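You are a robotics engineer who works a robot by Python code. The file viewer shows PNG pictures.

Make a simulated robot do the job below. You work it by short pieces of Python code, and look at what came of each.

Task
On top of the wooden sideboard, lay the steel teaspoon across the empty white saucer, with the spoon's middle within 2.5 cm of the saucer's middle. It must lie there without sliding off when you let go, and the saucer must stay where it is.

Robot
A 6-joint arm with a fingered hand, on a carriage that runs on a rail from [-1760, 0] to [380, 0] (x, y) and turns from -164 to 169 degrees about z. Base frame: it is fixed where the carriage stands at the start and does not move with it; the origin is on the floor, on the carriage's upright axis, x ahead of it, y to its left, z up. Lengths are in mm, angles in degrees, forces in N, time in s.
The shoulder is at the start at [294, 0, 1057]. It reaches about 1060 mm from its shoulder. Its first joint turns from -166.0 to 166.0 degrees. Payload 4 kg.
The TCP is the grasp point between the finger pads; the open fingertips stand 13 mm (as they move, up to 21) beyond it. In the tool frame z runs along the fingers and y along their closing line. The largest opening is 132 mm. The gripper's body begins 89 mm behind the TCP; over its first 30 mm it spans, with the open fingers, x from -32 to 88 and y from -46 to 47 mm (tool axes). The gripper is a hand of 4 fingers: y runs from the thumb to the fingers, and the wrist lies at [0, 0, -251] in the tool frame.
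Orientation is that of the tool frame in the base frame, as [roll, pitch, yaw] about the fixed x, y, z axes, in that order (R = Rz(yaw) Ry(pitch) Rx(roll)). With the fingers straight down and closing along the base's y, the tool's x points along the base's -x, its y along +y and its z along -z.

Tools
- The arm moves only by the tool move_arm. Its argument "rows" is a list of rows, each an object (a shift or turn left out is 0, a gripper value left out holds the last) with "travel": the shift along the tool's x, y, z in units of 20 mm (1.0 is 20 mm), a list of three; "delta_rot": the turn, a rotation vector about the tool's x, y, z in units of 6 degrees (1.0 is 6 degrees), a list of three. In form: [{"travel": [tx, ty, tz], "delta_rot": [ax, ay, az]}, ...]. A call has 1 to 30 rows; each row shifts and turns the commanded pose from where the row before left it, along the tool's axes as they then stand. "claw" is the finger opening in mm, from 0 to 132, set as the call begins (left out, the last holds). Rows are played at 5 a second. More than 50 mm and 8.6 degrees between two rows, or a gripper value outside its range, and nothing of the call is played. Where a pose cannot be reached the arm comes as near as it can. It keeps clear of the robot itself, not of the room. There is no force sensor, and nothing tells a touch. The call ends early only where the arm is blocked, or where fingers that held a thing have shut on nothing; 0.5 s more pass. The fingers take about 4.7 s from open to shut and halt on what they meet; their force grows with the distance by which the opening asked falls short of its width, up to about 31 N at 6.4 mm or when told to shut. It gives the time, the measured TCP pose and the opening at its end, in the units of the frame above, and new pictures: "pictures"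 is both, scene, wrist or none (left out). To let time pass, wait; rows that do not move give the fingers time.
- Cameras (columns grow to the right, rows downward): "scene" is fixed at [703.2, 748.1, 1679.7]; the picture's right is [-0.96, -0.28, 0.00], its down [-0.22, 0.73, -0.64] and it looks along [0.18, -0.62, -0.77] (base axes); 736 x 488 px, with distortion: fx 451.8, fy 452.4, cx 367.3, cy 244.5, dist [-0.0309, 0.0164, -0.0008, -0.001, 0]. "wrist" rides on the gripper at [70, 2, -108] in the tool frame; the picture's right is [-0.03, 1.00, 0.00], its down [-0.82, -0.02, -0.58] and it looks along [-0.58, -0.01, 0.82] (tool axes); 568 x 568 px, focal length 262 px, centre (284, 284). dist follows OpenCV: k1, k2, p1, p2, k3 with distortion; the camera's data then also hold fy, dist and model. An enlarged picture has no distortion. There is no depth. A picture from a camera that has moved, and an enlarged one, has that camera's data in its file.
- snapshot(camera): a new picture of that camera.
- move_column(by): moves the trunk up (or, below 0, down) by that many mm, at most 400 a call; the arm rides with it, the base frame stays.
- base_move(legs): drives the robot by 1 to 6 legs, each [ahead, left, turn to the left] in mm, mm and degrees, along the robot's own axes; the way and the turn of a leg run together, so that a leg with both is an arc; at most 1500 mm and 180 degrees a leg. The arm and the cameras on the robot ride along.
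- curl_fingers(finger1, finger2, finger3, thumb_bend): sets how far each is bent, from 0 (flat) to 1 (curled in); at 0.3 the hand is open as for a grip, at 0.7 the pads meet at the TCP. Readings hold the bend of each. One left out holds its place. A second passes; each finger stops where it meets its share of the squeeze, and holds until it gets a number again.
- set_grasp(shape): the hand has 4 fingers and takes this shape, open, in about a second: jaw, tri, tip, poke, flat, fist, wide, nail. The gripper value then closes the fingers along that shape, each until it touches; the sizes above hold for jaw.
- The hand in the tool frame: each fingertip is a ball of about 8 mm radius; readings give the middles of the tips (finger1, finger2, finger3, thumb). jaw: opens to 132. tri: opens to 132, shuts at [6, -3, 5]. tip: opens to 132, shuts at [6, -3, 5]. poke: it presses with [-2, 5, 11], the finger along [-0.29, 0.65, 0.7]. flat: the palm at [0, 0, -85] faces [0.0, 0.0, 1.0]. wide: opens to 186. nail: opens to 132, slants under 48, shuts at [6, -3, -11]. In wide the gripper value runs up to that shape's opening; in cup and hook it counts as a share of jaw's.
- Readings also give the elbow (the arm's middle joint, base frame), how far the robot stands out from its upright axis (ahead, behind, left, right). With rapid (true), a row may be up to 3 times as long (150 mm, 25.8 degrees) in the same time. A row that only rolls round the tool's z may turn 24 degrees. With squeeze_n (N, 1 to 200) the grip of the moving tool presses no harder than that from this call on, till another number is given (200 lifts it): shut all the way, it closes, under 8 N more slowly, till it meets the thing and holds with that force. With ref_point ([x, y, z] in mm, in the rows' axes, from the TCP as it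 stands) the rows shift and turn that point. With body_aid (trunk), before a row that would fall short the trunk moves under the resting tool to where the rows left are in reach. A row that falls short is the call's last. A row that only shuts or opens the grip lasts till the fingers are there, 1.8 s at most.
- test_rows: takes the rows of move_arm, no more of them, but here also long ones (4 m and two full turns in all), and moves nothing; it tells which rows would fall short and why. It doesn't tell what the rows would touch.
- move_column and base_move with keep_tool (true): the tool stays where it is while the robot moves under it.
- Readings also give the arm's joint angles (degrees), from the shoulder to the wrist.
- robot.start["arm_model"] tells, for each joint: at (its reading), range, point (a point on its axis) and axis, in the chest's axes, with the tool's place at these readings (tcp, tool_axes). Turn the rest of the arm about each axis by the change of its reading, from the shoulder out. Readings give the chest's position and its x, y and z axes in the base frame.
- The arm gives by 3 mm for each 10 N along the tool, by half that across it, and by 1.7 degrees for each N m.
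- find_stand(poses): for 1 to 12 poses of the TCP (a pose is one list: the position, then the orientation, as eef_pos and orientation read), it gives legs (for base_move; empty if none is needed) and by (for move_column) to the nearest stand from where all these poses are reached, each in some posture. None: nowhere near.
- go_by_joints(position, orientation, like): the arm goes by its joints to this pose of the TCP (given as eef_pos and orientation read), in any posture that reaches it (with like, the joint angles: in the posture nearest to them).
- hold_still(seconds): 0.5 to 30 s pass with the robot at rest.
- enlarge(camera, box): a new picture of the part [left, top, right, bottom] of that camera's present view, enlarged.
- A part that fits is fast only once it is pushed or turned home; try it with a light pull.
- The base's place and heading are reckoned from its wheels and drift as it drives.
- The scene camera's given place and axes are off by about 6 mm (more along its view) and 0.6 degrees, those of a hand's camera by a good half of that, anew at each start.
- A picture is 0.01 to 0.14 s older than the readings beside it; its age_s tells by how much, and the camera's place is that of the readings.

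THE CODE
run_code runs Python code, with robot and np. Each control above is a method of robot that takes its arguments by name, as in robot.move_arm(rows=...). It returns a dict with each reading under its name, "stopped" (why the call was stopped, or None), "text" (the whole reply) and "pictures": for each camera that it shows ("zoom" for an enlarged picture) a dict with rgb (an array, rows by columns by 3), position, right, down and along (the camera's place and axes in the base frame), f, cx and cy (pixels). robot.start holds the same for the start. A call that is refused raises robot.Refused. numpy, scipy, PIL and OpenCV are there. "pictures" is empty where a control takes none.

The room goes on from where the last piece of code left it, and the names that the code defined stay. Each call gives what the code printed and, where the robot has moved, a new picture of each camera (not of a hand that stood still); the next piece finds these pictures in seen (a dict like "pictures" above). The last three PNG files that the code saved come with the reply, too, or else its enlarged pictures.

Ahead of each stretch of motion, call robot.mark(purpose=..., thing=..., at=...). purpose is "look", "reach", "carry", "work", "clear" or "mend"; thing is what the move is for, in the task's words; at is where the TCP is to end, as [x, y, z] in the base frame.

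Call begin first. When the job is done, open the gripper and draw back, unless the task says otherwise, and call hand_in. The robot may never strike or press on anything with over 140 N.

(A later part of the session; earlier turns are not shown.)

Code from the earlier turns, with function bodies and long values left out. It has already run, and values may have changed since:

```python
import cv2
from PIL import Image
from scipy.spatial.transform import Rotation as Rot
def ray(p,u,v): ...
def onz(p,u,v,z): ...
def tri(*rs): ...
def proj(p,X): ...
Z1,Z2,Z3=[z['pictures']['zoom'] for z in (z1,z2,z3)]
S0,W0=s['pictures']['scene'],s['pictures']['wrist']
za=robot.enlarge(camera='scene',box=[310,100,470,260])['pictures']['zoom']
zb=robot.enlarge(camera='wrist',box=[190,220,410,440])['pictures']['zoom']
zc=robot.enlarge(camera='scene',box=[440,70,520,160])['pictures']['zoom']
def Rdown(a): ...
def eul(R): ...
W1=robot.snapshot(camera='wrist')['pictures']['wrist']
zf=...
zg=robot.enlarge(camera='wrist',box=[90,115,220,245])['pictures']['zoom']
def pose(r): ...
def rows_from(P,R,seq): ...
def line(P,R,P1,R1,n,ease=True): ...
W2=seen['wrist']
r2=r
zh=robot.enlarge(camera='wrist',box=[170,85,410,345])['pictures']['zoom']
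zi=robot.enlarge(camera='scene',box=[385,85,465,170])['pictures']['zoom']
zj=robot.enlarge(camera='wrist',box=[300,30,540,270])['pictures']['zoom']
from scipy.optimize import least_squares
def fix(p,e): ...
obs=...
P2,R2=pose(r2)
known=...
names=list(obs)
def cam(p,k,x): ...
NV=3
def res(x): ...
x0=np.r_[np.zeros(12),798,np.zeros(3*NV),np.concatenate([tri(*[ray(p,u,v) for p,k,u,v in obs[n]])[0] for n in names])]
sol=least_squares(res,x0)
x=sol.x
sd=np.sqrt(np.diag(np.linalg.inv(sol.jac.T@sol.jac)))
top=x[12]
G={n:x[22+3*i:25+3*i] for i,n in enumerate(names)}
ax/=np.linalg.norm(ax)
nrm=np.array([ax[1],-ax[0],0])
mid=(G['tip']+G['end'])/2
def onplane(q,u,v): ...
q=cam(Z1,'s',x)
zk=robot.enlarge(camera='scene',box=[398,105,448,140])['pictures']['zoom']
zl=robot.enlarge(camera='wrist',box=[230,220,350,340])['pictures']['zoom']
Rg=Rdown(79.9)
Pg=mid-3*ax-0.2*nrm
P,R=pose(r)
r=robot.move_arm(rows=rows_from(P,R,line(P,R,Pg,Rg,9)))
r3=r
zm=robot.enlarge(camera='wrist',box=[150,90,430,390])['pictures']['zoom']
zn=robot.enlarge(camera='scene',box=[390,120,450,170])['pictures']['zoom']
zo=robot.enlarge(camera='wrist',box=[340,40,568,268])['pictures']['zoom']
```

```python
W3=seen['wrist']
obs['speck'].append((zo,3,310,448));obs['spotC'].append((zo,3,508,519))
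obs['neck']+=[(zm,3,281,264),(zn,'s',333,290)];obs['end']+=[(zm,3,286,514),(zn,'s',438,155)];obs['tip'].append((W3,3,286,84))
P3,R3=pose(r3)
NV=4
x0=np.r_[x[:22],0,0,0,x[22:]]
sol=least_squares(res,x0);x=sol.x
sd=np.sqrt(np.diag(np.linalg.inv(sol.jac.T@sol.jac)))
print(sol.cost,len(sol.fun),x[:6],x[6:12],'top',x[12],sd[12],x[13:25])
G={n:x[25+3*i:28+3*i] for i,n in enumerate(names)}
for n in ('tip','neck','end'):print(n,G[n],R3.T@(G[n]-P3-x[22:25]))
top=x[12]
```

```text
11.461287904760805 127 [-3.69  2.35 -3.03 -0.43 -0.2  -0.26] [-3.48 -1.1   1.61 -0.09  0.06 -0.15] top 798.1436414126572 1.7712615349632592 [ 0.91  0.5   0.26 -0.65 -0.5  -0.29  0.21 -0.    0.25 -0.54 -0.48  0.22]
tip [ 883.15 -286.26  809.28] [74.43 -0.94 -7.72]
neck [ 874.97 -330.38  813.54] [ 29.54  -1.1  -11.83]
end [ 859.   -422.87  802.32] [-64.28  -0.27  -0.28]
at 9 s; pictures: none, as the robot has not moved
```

```python
r=robot.move_arm(rows=[{'travel':[0.025,-0.015,0.175]},{'travel':[0.015,-0.01,0.125]}]);print(r['text'])
r=robot.move_arm(rows=[{}],claw=0,squeeze_n=5);print(r['text'])
zp=robot.enlarge(camera='wrist',box=[140,70,440,390])['pictures']['zoom']
zq=robot.enlarge(camera='scene',box=[390,120,450,170])['pictures']['zoom']
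```

```text
t: 9.3
eef_pos: [870.2, -358.5, 796.2]
orientation: [179.9, 0.2, 79.7]
opening: 19.1
shape: nail
bend: [0.7, 0.7, 0.7, 0.54]
fingertips: [[18.0, 18.2, -10.9], [-17.4, 18.0, -10.6], [-18.8, -18.7, -11.9], [17.9, -18.6, -10.8]]
joint angles: [39.3, 43.4, 0.0, 102.5, -0.3, 33.9, -28.8]
elbow: [680.7, -205.7, 1338.2]
joints allow a turn about the tool's z of: [200.0, -140.0]
trunk travel left (down, up): [-372.0, 256.0]
robot x, y, heading: [143.0, -0.7, -0.3]
stands out: [804.0, 2130.0, 248.0, 420.0]
chest position: [433.4, 0.5, 1056.9]
chest axes: [[1.0, 0.0, 0.0001], [0.0, 1.0, 0.0], [-0.0001, 0.0, 1.0]]
t: 11.0
eef_pos: [870.2, -358.0, 796.0]
orientation: [179.9, 0.4, 79.7]
opening: 2.7
shape: nail
bend: [0.76, 0.74, 0.74, 0.88]
fingertips: [[17.8, 5.6, -12.4], [-18.1, 9.2, -11.2], [-17.6, -9.8, -11.3], [17.6, -7.9, -12.3]]
joint angles: [39.2, 43.4, 0.0, 102.6, -0.5, 33.7, -28.4]
elbow: [680.7, -205.7, 1338.2]
joints allow a turn about the tool's z of: [200.0, -140.0]
trunk travel left (down, up): [-372.0, 256.0]
robot x, y, heading: [143.0, -0.7, -0.3]
stands out: [796.0, 2130.0, 248.0, 419.0]
chest position: [433.5, 0.5, 1056.8]
chest axes: [[1.0, 0.0, 0.0001], [0.0, 1.0, 0.0], [-0.0001, 0.0, 1.0]]
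at 11 s; pictures: scene, wrist, 033_zoom.png, 034_zoom.png
```

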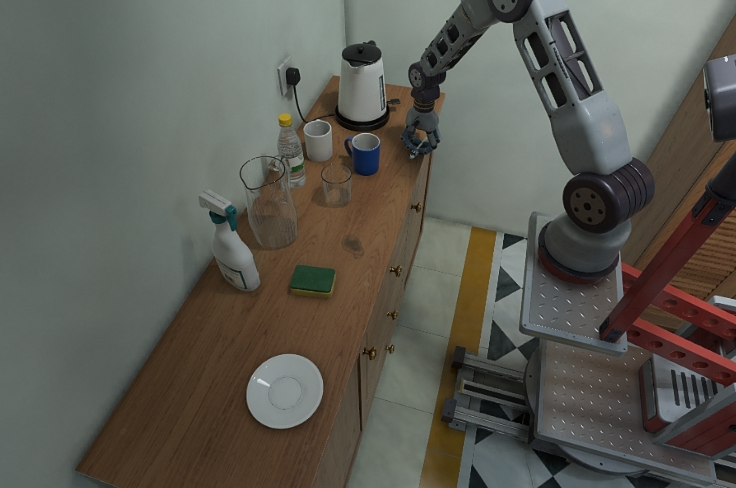

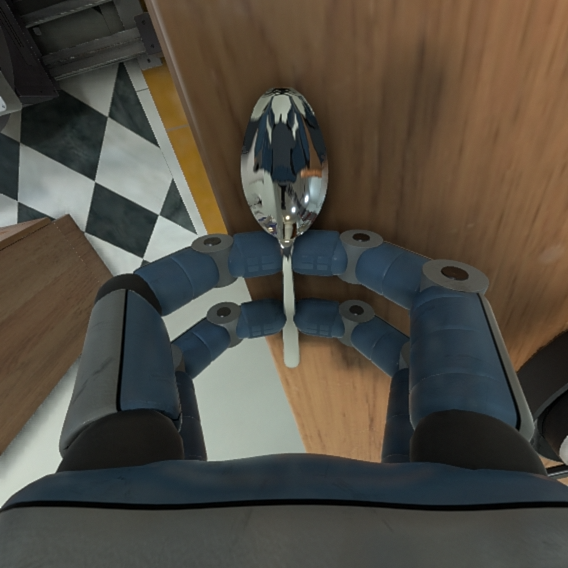

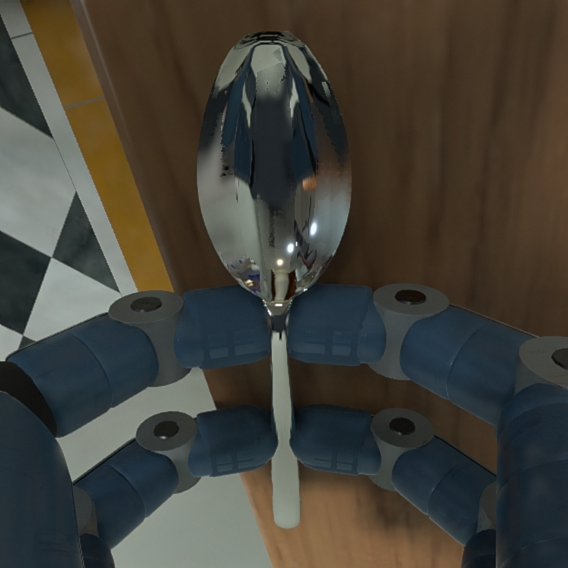

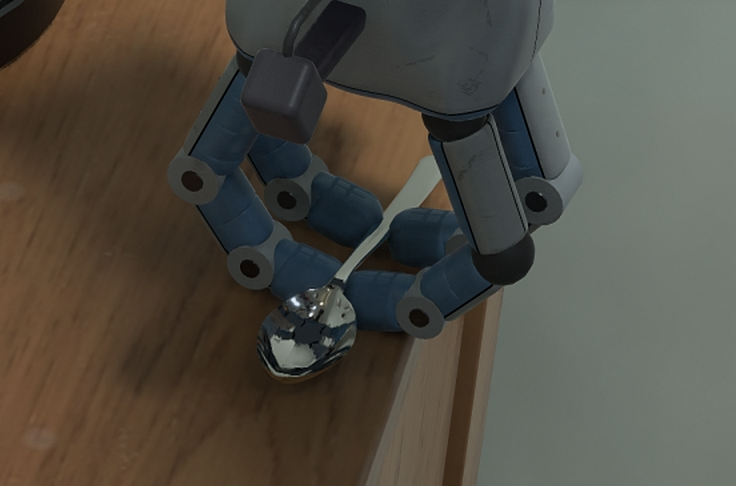

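```python
robot.mark(purpose='carry',thing='steel teaspoon',at=[960,464,815])
r=robot.move_arm(rows=[{'travel':[0,0,-0.4]}]*6);print(r['text'])
zp=robot.enlarge(camera='wrist',box=[140,70,440,390])['pictures']['zoom']
zq=robot.enlarge(camera='scene',box=[390,105,450,155])['pictures']['zoom']
```

```text
t: 12.6
eef_pos: [871.0, -356.7, 845.0]
orientation: [180.0, 0.2, 79.7]
opening: 1.9
shape: nail
bend: [0.76, 0.74, 0.74, 0.88]
fingertips: [[18.0, 5.0, -12.7], [-18.1, 9.2, -11.2], [-17.6, -9.8, -11.3], [17.6, -7.9, -12.3]]
joint angles: [39.3, 38.6, 0.0, 102.5, -0.3, 38.8, -28.7]
elbow: [662.9, -188.6, 1364.7]
joints allow a turn about the tool's z of: [200.0, -140.0]
trunk travel left (down, up): [-372.0, 256.0]
robot x, y, heading: [143.0, -0.7, -0.3]
stands out: [795.0, 2130.0, 248.0, 419.0]
chest position: [433.6, 0.5, 1056.8]
chest axes: [[1.0, 0.0, 0.0], [0.0, 1.0, 0.0], [0.0, 0.0, 1.0]]
at 13 s; pictures: scene, wrist, 037_zoom.png, 038_zoom.png
```

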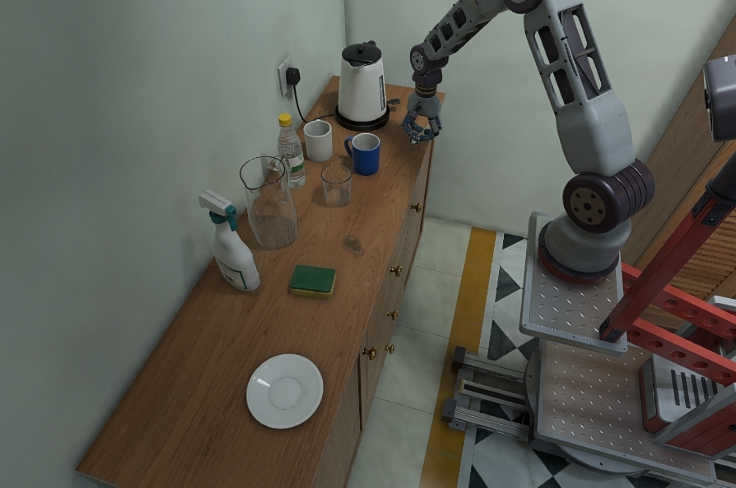

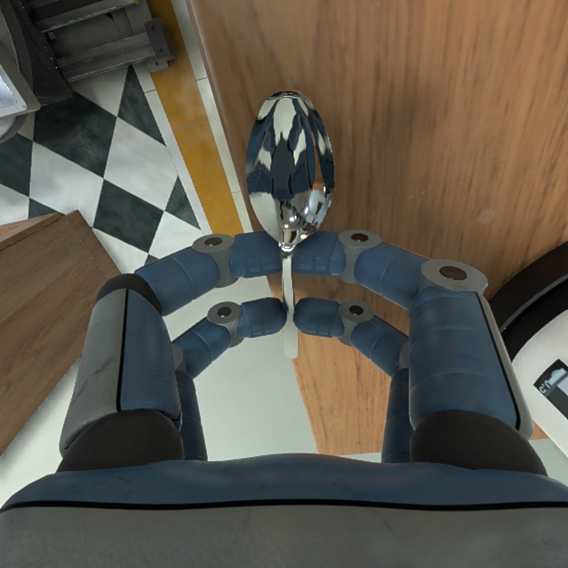

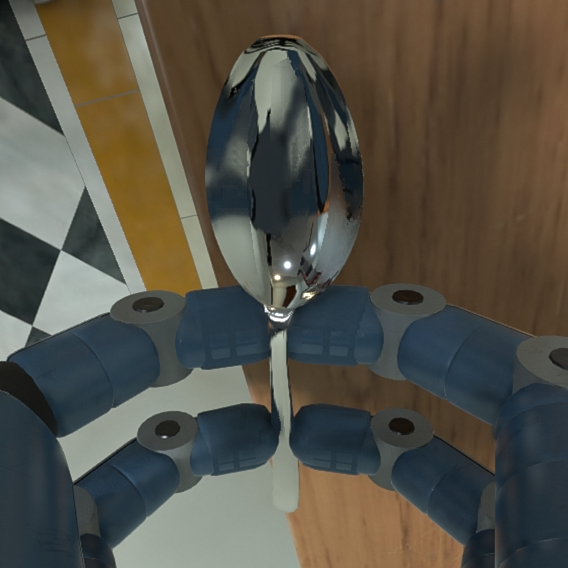

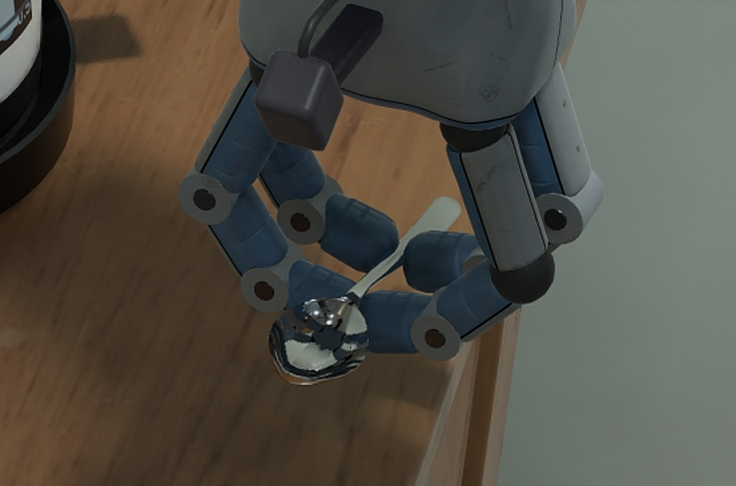

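```python
es,ew=x[:6],x[6:12]
P,R=pose(r)
H={}
for n,a,b in [('tip',(277,36),(312,381)),('neck',(279,312),(353,297)),('end',(287,513),(450,199))]:
    X,e=tri(ray(fix(zp,ew),*a),ray(fix(zq,es),*b));H[n]=R.T@(X-P);print(n,H[n],e)
print(np.linalg.norm(H['tip']-H['end']))
Sf=fix(S0,es)
print('mug',tri(ray(Sf,365.5,141),ray(fix(W1,ew),261,301)))
print('glass',tri(ray(Sf,336.5,173),ray(fix(W1,ew),371,318)))
print('sponge',[onz(Sf,u,v,top+30) for u,v in [(296,265),(335,269),(331,293),(290,288)]])
print('jug',onz(Sf,276,232,top),'spray',onz(Sf,243,278,top))
```

```text
tip [ 69.6   -4.53 -22.18] [3.2, 3.2]
neck [ 25.95  -2.28 -21.81] [0.5, 0.5]
end [-64.9   -0.21   1.74] [0.2, 0.2]
136.68616363360968
mug (array([1002.24, -225.98,  893.89]), [1.6, 1.6])
glass (array([1038.1 ,  -82.13,  889.21]), [1.4, 1.4])
sponge [array([1050.62,  185.71,  828.14]), array([958.56, 170.34, 828.14]), array([945.08, 236.25, 828.14]), array([1038.74,  250.25,  828.14])]
jug [1153.45   81.26  798.14] spray [1169.46  238.37  798.14]
at 13 s; pictures: none, as the robot has not moved
```

```python
P,R=pose(r)
Rp=Rdown(85)@Rot.from_euler('y',-8,degrees=True).as_matrix()
print(Rp[:,0])
Pe=np.array([960,463,858.])
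cp=np.array([P,[868,-150,885],[870,330,885],Pe]);n=30
rv=Rot.from_matrix(R.T@Rp).as_rotvec();seq=[]
for i in range(1,n+1):
    t=i/n;t=t*t*(3-2*t)
    X=(1-t)**3*cp[0]+3*t*(1-t)**2*cp[1]+3*t*t*(1-t)*cp[2]+t**3*cp[3]
    seq.append((X,R@Rot.from_rotvec(rv*t).as_matrix()))
rows=rows_from(P,R,seq)
mx=max(np.linalg.norm(a['travel'])*20 for a in rows);print(mx,np.array([a[0] for a in seq])[::3])
tt=robot.test_rows(rows=rows)['text'];print(tt)
assert Rp[2,0]<0 and mx<50 and tt.startswith('every')
r=robot.move_arm(rows=rows);print(r['text'])
zr=robot.enlarge(camera='scene',box=[225,310,345,440])['pictures']['zoom']
```

```text
[ 0.09  0.99 -0.14]
48.966829895573774 [[ 870.97 -354.67  845.39]
 [ 870.61 -324.7   850.55]
 [ 870.26 -257.2   859.3 ]
 [ 871.12 -151.63  868.27]
 [ 875.14  -16.6   874.65]
 [ 884.39  129.1   876.86]
 [ 899.89  262.29  874.79]
 [ 920.31  364.33  869.65]
 [ 941.41  427.98  863.55]
 [ 956.6   457.75  859.02]]
every row is in reach
fingertips at the last pose, as now bent (base frame): [[964.0, 481.0, 868.0], [965.0, 445.0, 871.0], [946.0, 447.0, 871.0], [951.0, 482.0, 867.0]]
t: 19.0
eef_pos: [957.5, 461.5, 857.7]
orientation: [179.5, 8.0, 85.0]
opening: 1.9
shape: nail
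bend: [0.76, 0.74, 0.74, 0.88]
fingertips: [[18.0, 5.0, -12.7], [-18.1, 9.2, -11.2], [-17.6, -9.8, -11.3], [17.6, -7.9, -12.3]]
joint angles: [-43.4, 56.4, 0.0, 63.1, -6.1, 66.3, 51.2]
elbow: [710.2, 258.2, 1256.0]
joints allow a turn about the tool's z of: [120.0, -220.0]
trunk travel left (down, up): [-372.0, 256.0]
robot x, y, heading: [143.0, -0.7, -0.3]
stands out: [880.0, 2130.0, 573.0, 238.0]
chest position: [433.6, 0.5, 1056.8]
chest axes: [[1.0, 0.0, 0.0], [0.0, 1.0, 0.0], [0.0, 0.0, 1.0]]
at 19 s; pictures: scene, wrist, 042_zoom.png
```

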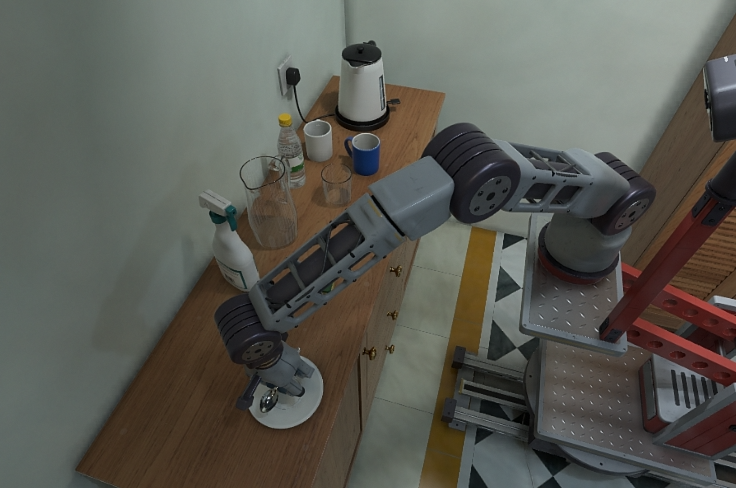

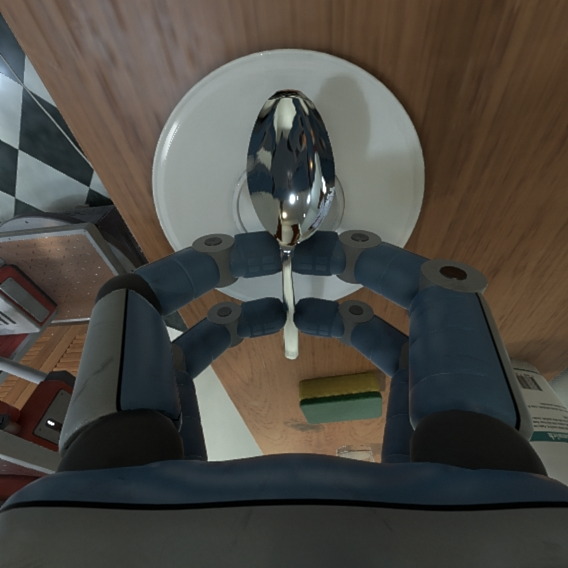

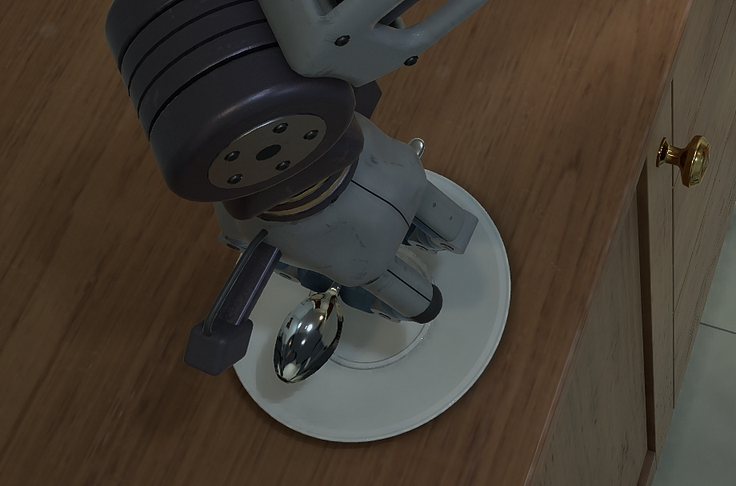

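```python
W4=seen['wrist'];r4=r
zs=robot.enlarge(camera='wrist',box=[135,35,445,345])['pictures']['zoom']
Image.fromarray(zs['rgb']).resize((1136,1136),Image.LANCZOS).save('a.png')
P,R=pose(r)
for n,a,b in [('tip',(288,90),(286,382)),('neck',(287,247),(335,290)),('end',(291.5,359),(419,139))]:
    X,e=tri(ray(fix(W4,ew),*a),ray(fix(zr,es),*b));print(n,X,R.T@(X-P),e)
```

```text
tip [964.11 535.83 870.08] [ 72.17   0.31 -22.64] [1.3, 1.3]
neck [958.7  490.56 876.45] [ 26.16  -1.14 -22.63] [0.0, 0.0]
end [952.61 398.75 866.56] [-63.55   0.59  -0.01] [0.3, 0.3]
at 19 s; pictures: a.png
```

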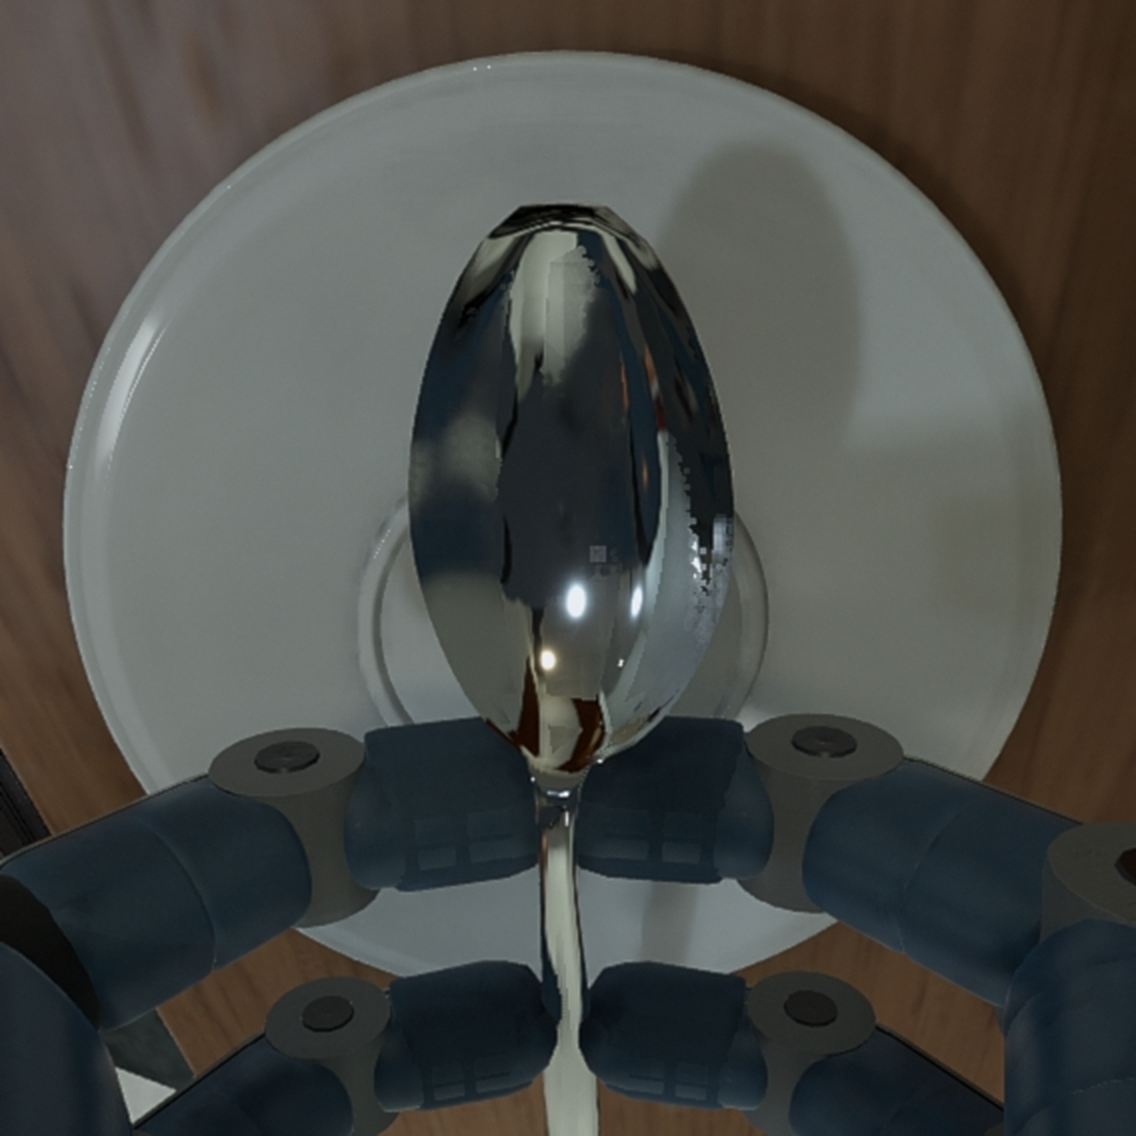

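```python
def circ(q,uv,z):
    pts=np.array([onz(q,u,v,z) for u,v in uv]);A=np.c_[2*pts[:,:2],np.ones(len(pts))];c=np.linalg.lstsq(A,(pts[:,:2]**2).sum(1),rcond=None)[0]
    rad=np.sqrt(c[2]+c[0]**2+c[1]**2);return np.r_[c[:2],rad,np.std(np.linalg.norm(pts[:,:2]-c[:2],axis=1))]
rimW=np.array([(568,50),(229,184),(64,520),(135,790),(300,932),(390,972),(745,968),(830,926),(990,770),(1062,520),(900,178),(1020,335),(110,330)])/2
rimS=[(385,67),(553,220),(345,429),(182,265),(260,114),(500,107),(490,367),(230,385)]
ringW=np.array([(405,497),(370,555),(358,630),(385,722),(738,512),(769,610),(745,710)])/2
ringS=[(378,171),(456,240),(362,335),(288,265)]
for z in (810,814,818,822,826): print('rim',z,circ(fix(zs,ew),rimW,z),circ(fix(Z2,es),rimS,z))
for z in (800,804,808,812): print('ring',z,circ(fix(zs,ew),ringW,z),circ(fix(Z2,es),ringS,z))
Image.fromarray(Z2['rgb'][50:450,165:565]).resize((1200,1200),Image.LANCZOS).save('a.png')
```

```text
rim 810 [957.91 461.52  79.27   0.52] [961.55 466.12  75.86   0.26]
rim 814 [958.04 463.85  77.05   0.51] [960.37 467.44  75.51   0.26]
rim 818 [958.18 466.17  74.84   0.49] [959.2  468.76  75.16   0.26]
rim 822 [958.32 468.49  72.62   0.48] [958.02 470.07  74.81   0.26]
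rim 826 [958.46 470.81  70.4    0.46] [956.85 471.39  74.46   0.25]
ring 800 [958.43 463.56  35.7    0.18] [960.77 467.46  34.66   0.05]
ring 804 [958.55 465.68  34.77   0.17] [959.61 468.75  34.5    0.05]
ring 808 [958.66 467.79  33.83   0.17] [958.46 470.05  34.34   0.05]
ring 812 [958.78 469.91  32.9    0.16] [957.3  471.35  34.18   0.05]
at 19 s; pictures: a.png
```

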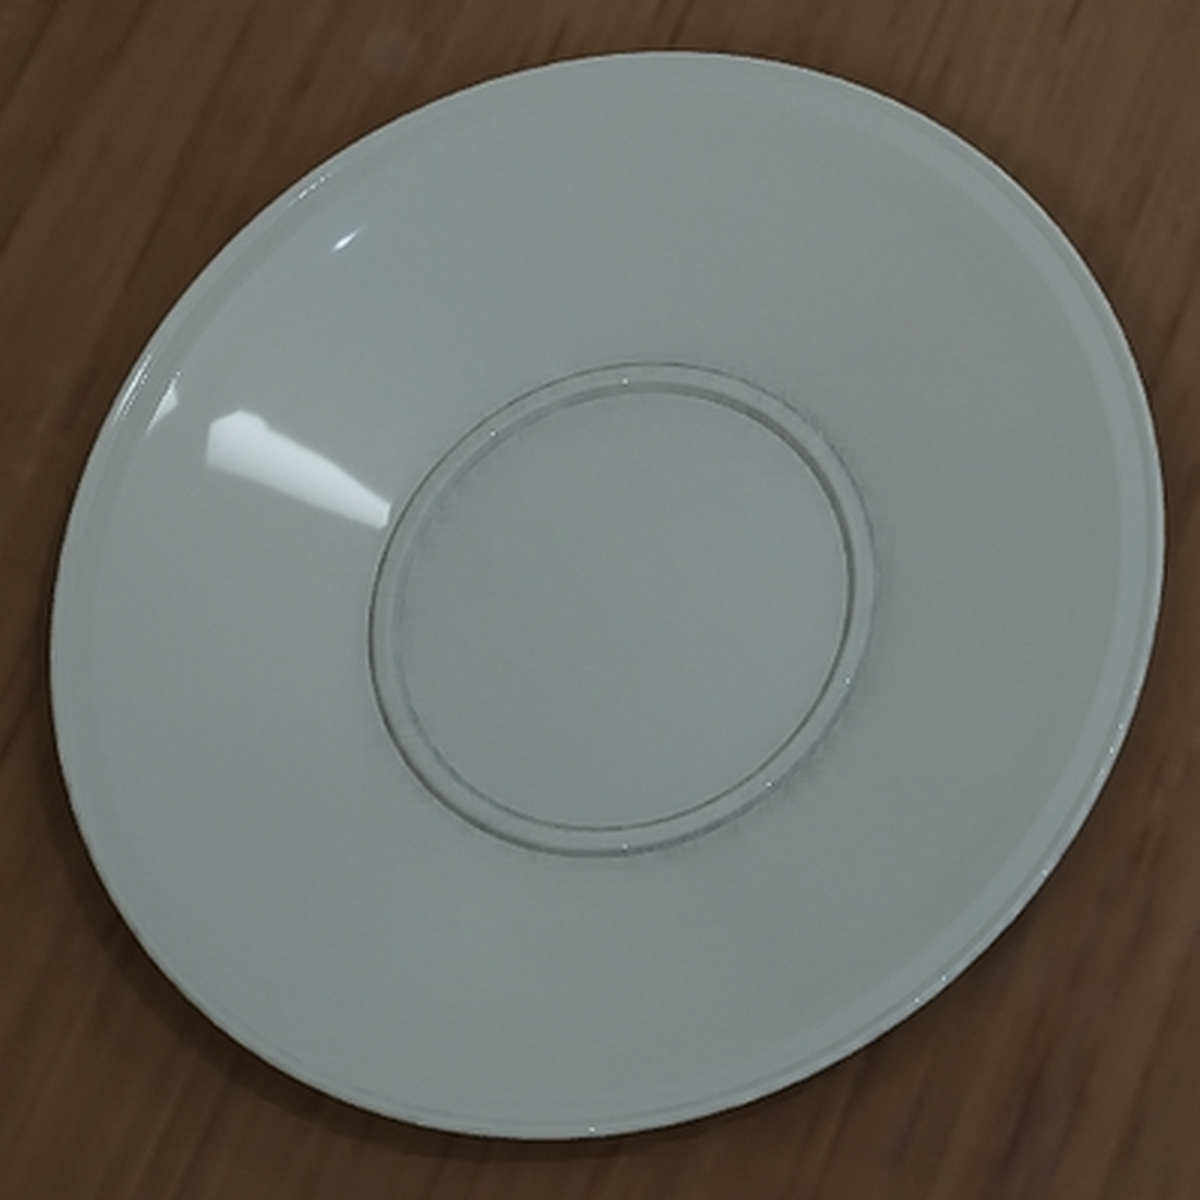

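```python
P,R=pose(r)
Pt=np.array([957.6,459.3,809.5]);Rt=R@Rot.from_euler('y',-1.2,degrees=True).as_matrix()
robot.mark(purpose='carry',thing='steel teaspoon',at=[float(a) for a in Pt])
r=robot.move_arm(rows=rows_from(P,R,line(P,R,Pt,Rt,9)));print(r['text'])
zt=robot.enlarge(camera='scene',box=[225,320,345,440])['pictures']['zoom']
```

```text
t: 21.0
eef_pos: [958.5, 460.3, 809.7]
orientation: [179.8, 9.4, 84.9]
opening: 2.2
shape: nail
bend: [0.76, 0.74, 0.74, 0.88]
fingertips: [[18.0, 5.0, -12.7], [-17.5, 8.9, -12.5], [-17.6, -8.8, -11.2], [17.6, -7.9, -12.3]]
joint angles: [-43.5, 60.7, 0.0, 62.3, -7.0, 64.0, 52.0]
elbow: [716.6, 269.6, 1230.2]
joints allow a turn about the tool's z of: [120.0, -220.0]
trunk travel left (down, up): [-372.0, 256.0]
robot x, y, heading: [143.0, -0.7, -0.3]
stands out: [881.0, 2130.0, 574.0, 238.0]
chest position: [433.5, 0.5, 1056.9]
chest axes: [[1.0, 0.0, 0.0], [0.0, 1.0, 0.0], [0.0, 0.0, 1.0]]
at 21 s; pictures: scene, wrist, 046_zoom.png
```

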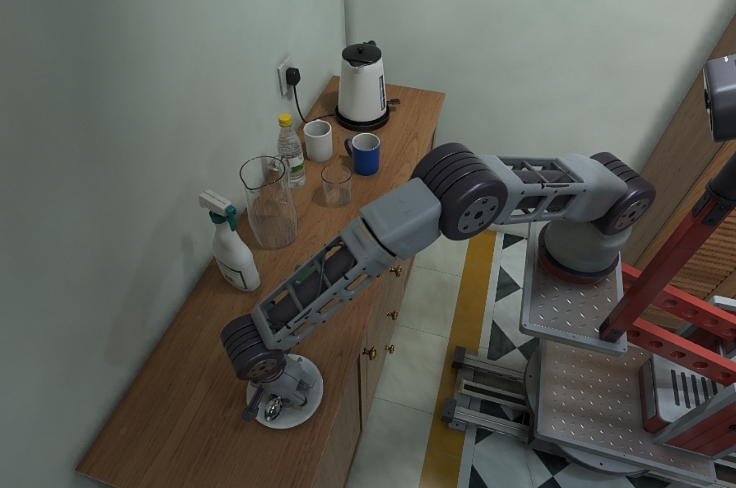

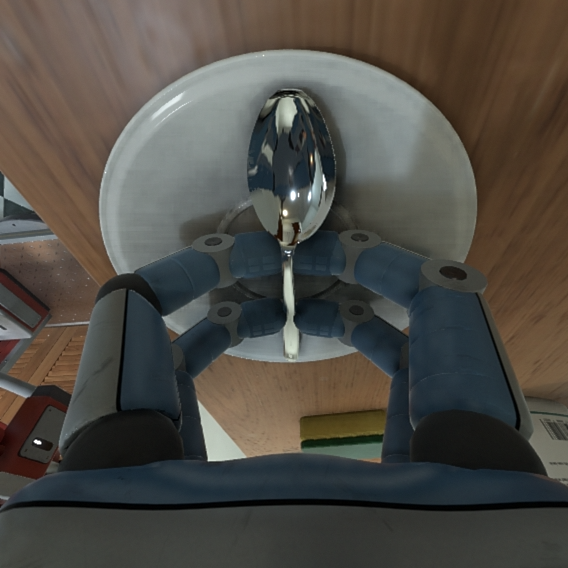

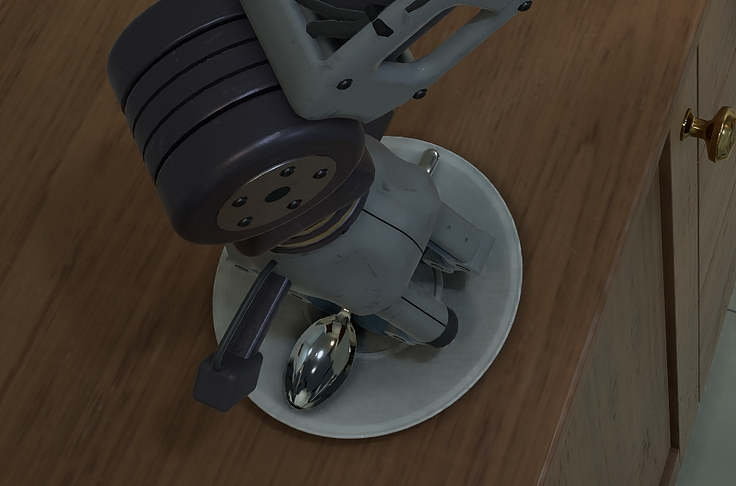

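```python
robot.mark(purpose='clear',thing='steel teaspoon',at=[850,420,960])
r=robot.move_arm(rows=[{}],claw=25);print(r['text'])
zt=robot.enlarge(camera='scene',box=[225,320,345,440])['pictures']['zoom']
```

```text
t: 22.1
eef_pos: [957.4, 459.1, 809.9]
orientation: [179.8, 9.2, 84.9]
opening: 24.4
shape: nail
bend: [0.68, 0.68, 0.68, 0.51]
fingertips: [[17.6, 19.5, -11.0], [-18.0, 20.4, -11.1], [-18.2, -19.9, -10.3], [17.9, -20.2, -11.1]]
joint angles: [-43.5, 60.7, 0.0, 62.4, -6.9, 63.8, 52.0]
elbow: [715.9, 266.6, 1229.4]
joints allow a turn about the tool's z of: [120.0, -220.0]
trunk travel left (down, up): [-372.0, 256.0]
robot x, y, heading: [143.0, -0.7, -0.3]
stands out: [892.0, 2130.0, 574.0, 238.0]
chest position: [433.6, 0.5, 1056.8]
chest axes: [[1.0, 0.0, 0.0], [0.0, 1.0, 0.0], [0.0, 0.0, 1.0]]
at 22 s; pictures: scene, wrist, 049_zoom.png
```

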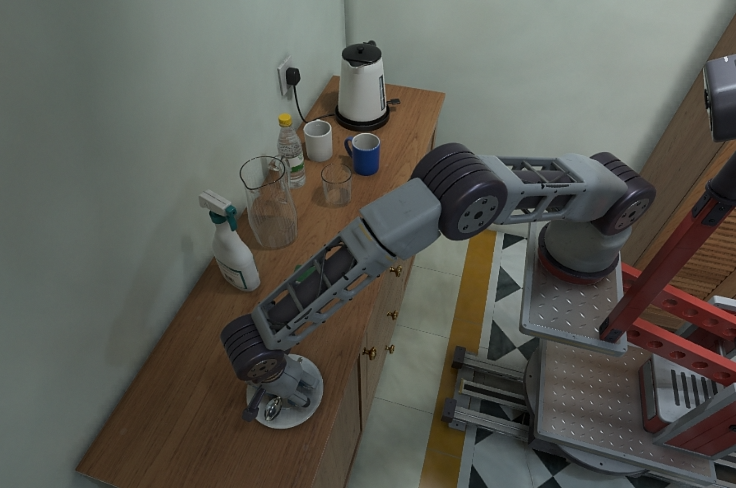

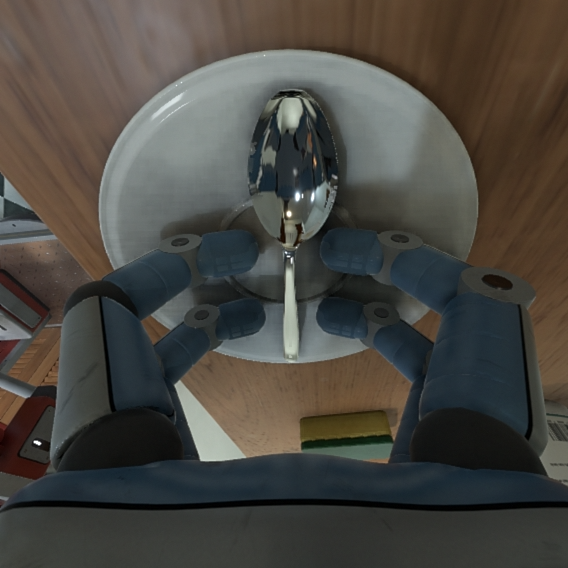

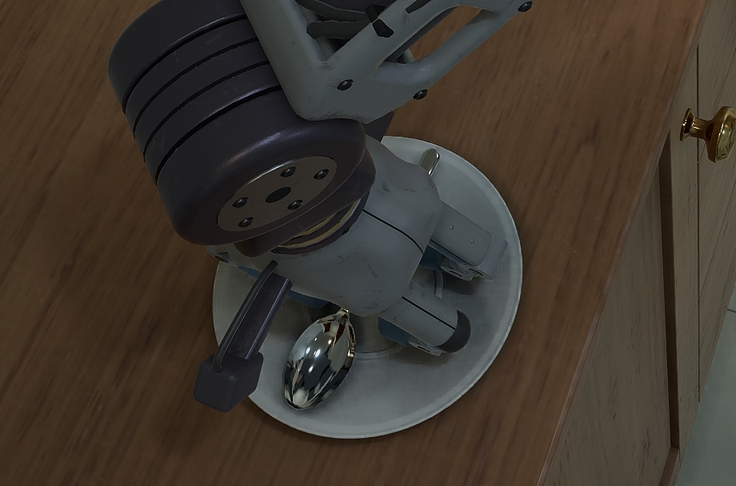

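```python
P,R=pose(r)
seq=[(P+np.array(d,float),R) for d in [(0,-.5,5),(0,-1.5,15),(0,-2.5,30),(-2,-4,50),(-10,-9,75),(-26,-18,100),(-50,-30,121),(-78,-44,136),(-104,-57,145),(-122,-66,149),(-130,-70,150)]]
robot.mark(purpose='clear',thing='steel teaspoon',at=[float(a) for a in seq[-1][0]])
r=robot.move_arm(rows=rows_from(P,R,seq),claw=70);print(r['text'])
zu=robot.enlarge(camera='scene',box=[230,340,340,440])['pictures']['zoom']
```

```text
t: 24.7
eef_pos: [827.3, 388.3, 960.3]
orientation: [179.7, 9.2, 84.9]
opening: 69.9
shape: nail
bend: [0.49, 0.49, 0.49, 0.46]
fingertips: [[18.1, 43.4, 3.9], [-17.2, 43.1, 3.7], [-18.4, -43.0, 4.6], [17.7, -42.9, 3.6]]
joint angles: [-47.3, 31.6, 0.0, 94.5, -6.6, 61.3, 55.9]
elbow: [606.5, 187.4, 1398.2]
joints allow a turn about the tool's z of: [110.0, -220.0]
trunk travel left (down, up): [-372.0, 256.0]
robot x, y, heading: [143.0, -0.7, -0.3]
stands out: [762.0, 2130.0, 503.0, 238.0]
chest position: [433.6, 0.5, 1056.8]
chest axes: [[1.0, 0.0, 0.0], [0.0, 1.0, 0.0], [0.0, 0.0, 1.0]]
at 25 s; pictures: scene, wrist, 052_zoom.png
```

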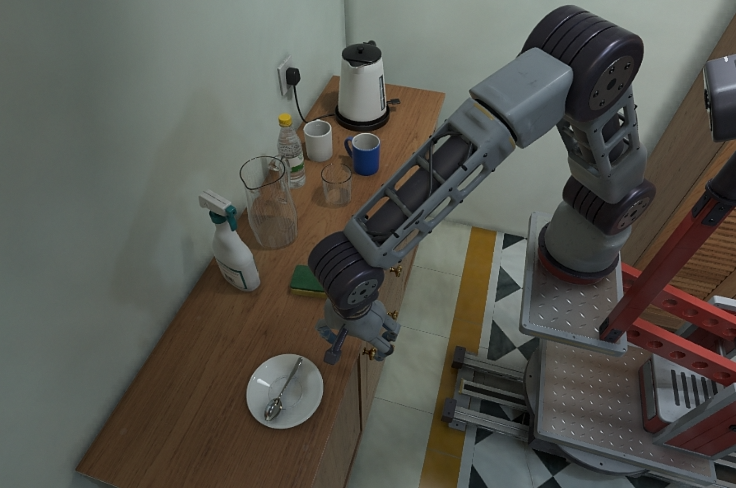

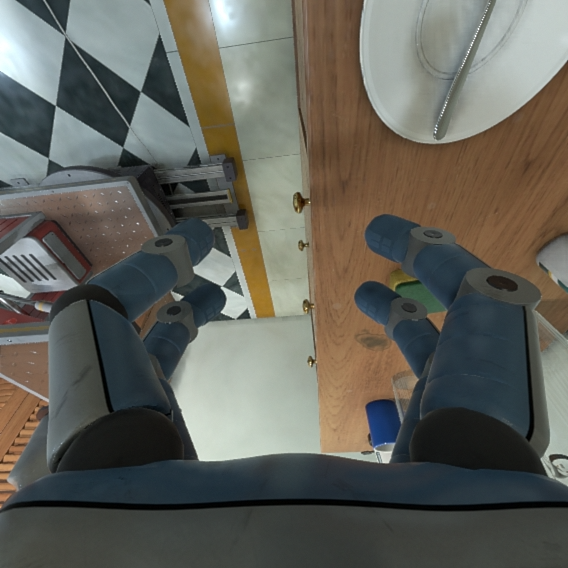

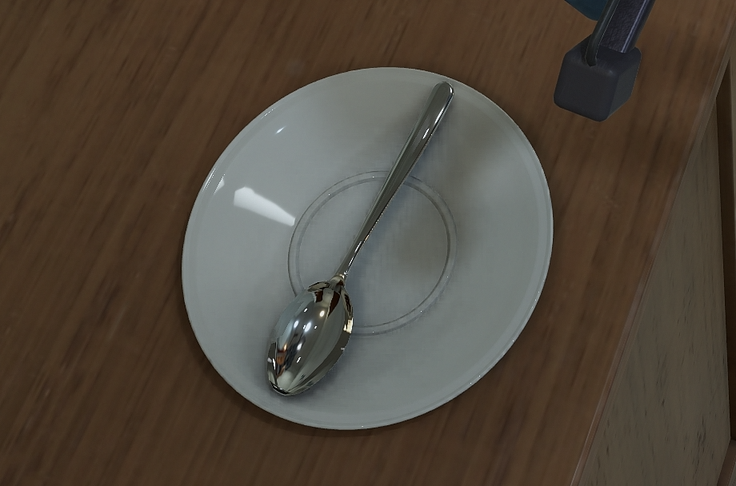

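```python
q=fix(zu,es)
m=(onz(q,280,394,820)+onz(q,447,82,820))/2;c=circ(q,rimS,817.5)
print(m,c,np.linalg.norm(m[:2]-c[:2]))
for im in (Z2['rgb'],zu['rgb']):
    a=im.astype(int);mk=((a[...,2]>a[...,0]-8)&(a[...,1]>55)).astype(np.uint8);mk[:,556:]=0
    cn=max(cv2.findContours(cv2.morphologyEx(mk,cv2.MORPH_CLOSE,np.ones((9,9))),cv2.RETR_EXTERNAL,cv2.CHAIN_APPROX_NONE)[0],key=cv2.contourArea);print(cv2.boundingRect(cn))
```

```text
[960.21 466.7  820.  ] [959.35 468.59  75.21   0.26] 2.0854956837330936
(182, 68, 371, 362)
(182, 68, 371, 362)
at 25 s; pictures: none, as the robot has not moved
```

Request:
hand_in()

```text
Handed in.
```

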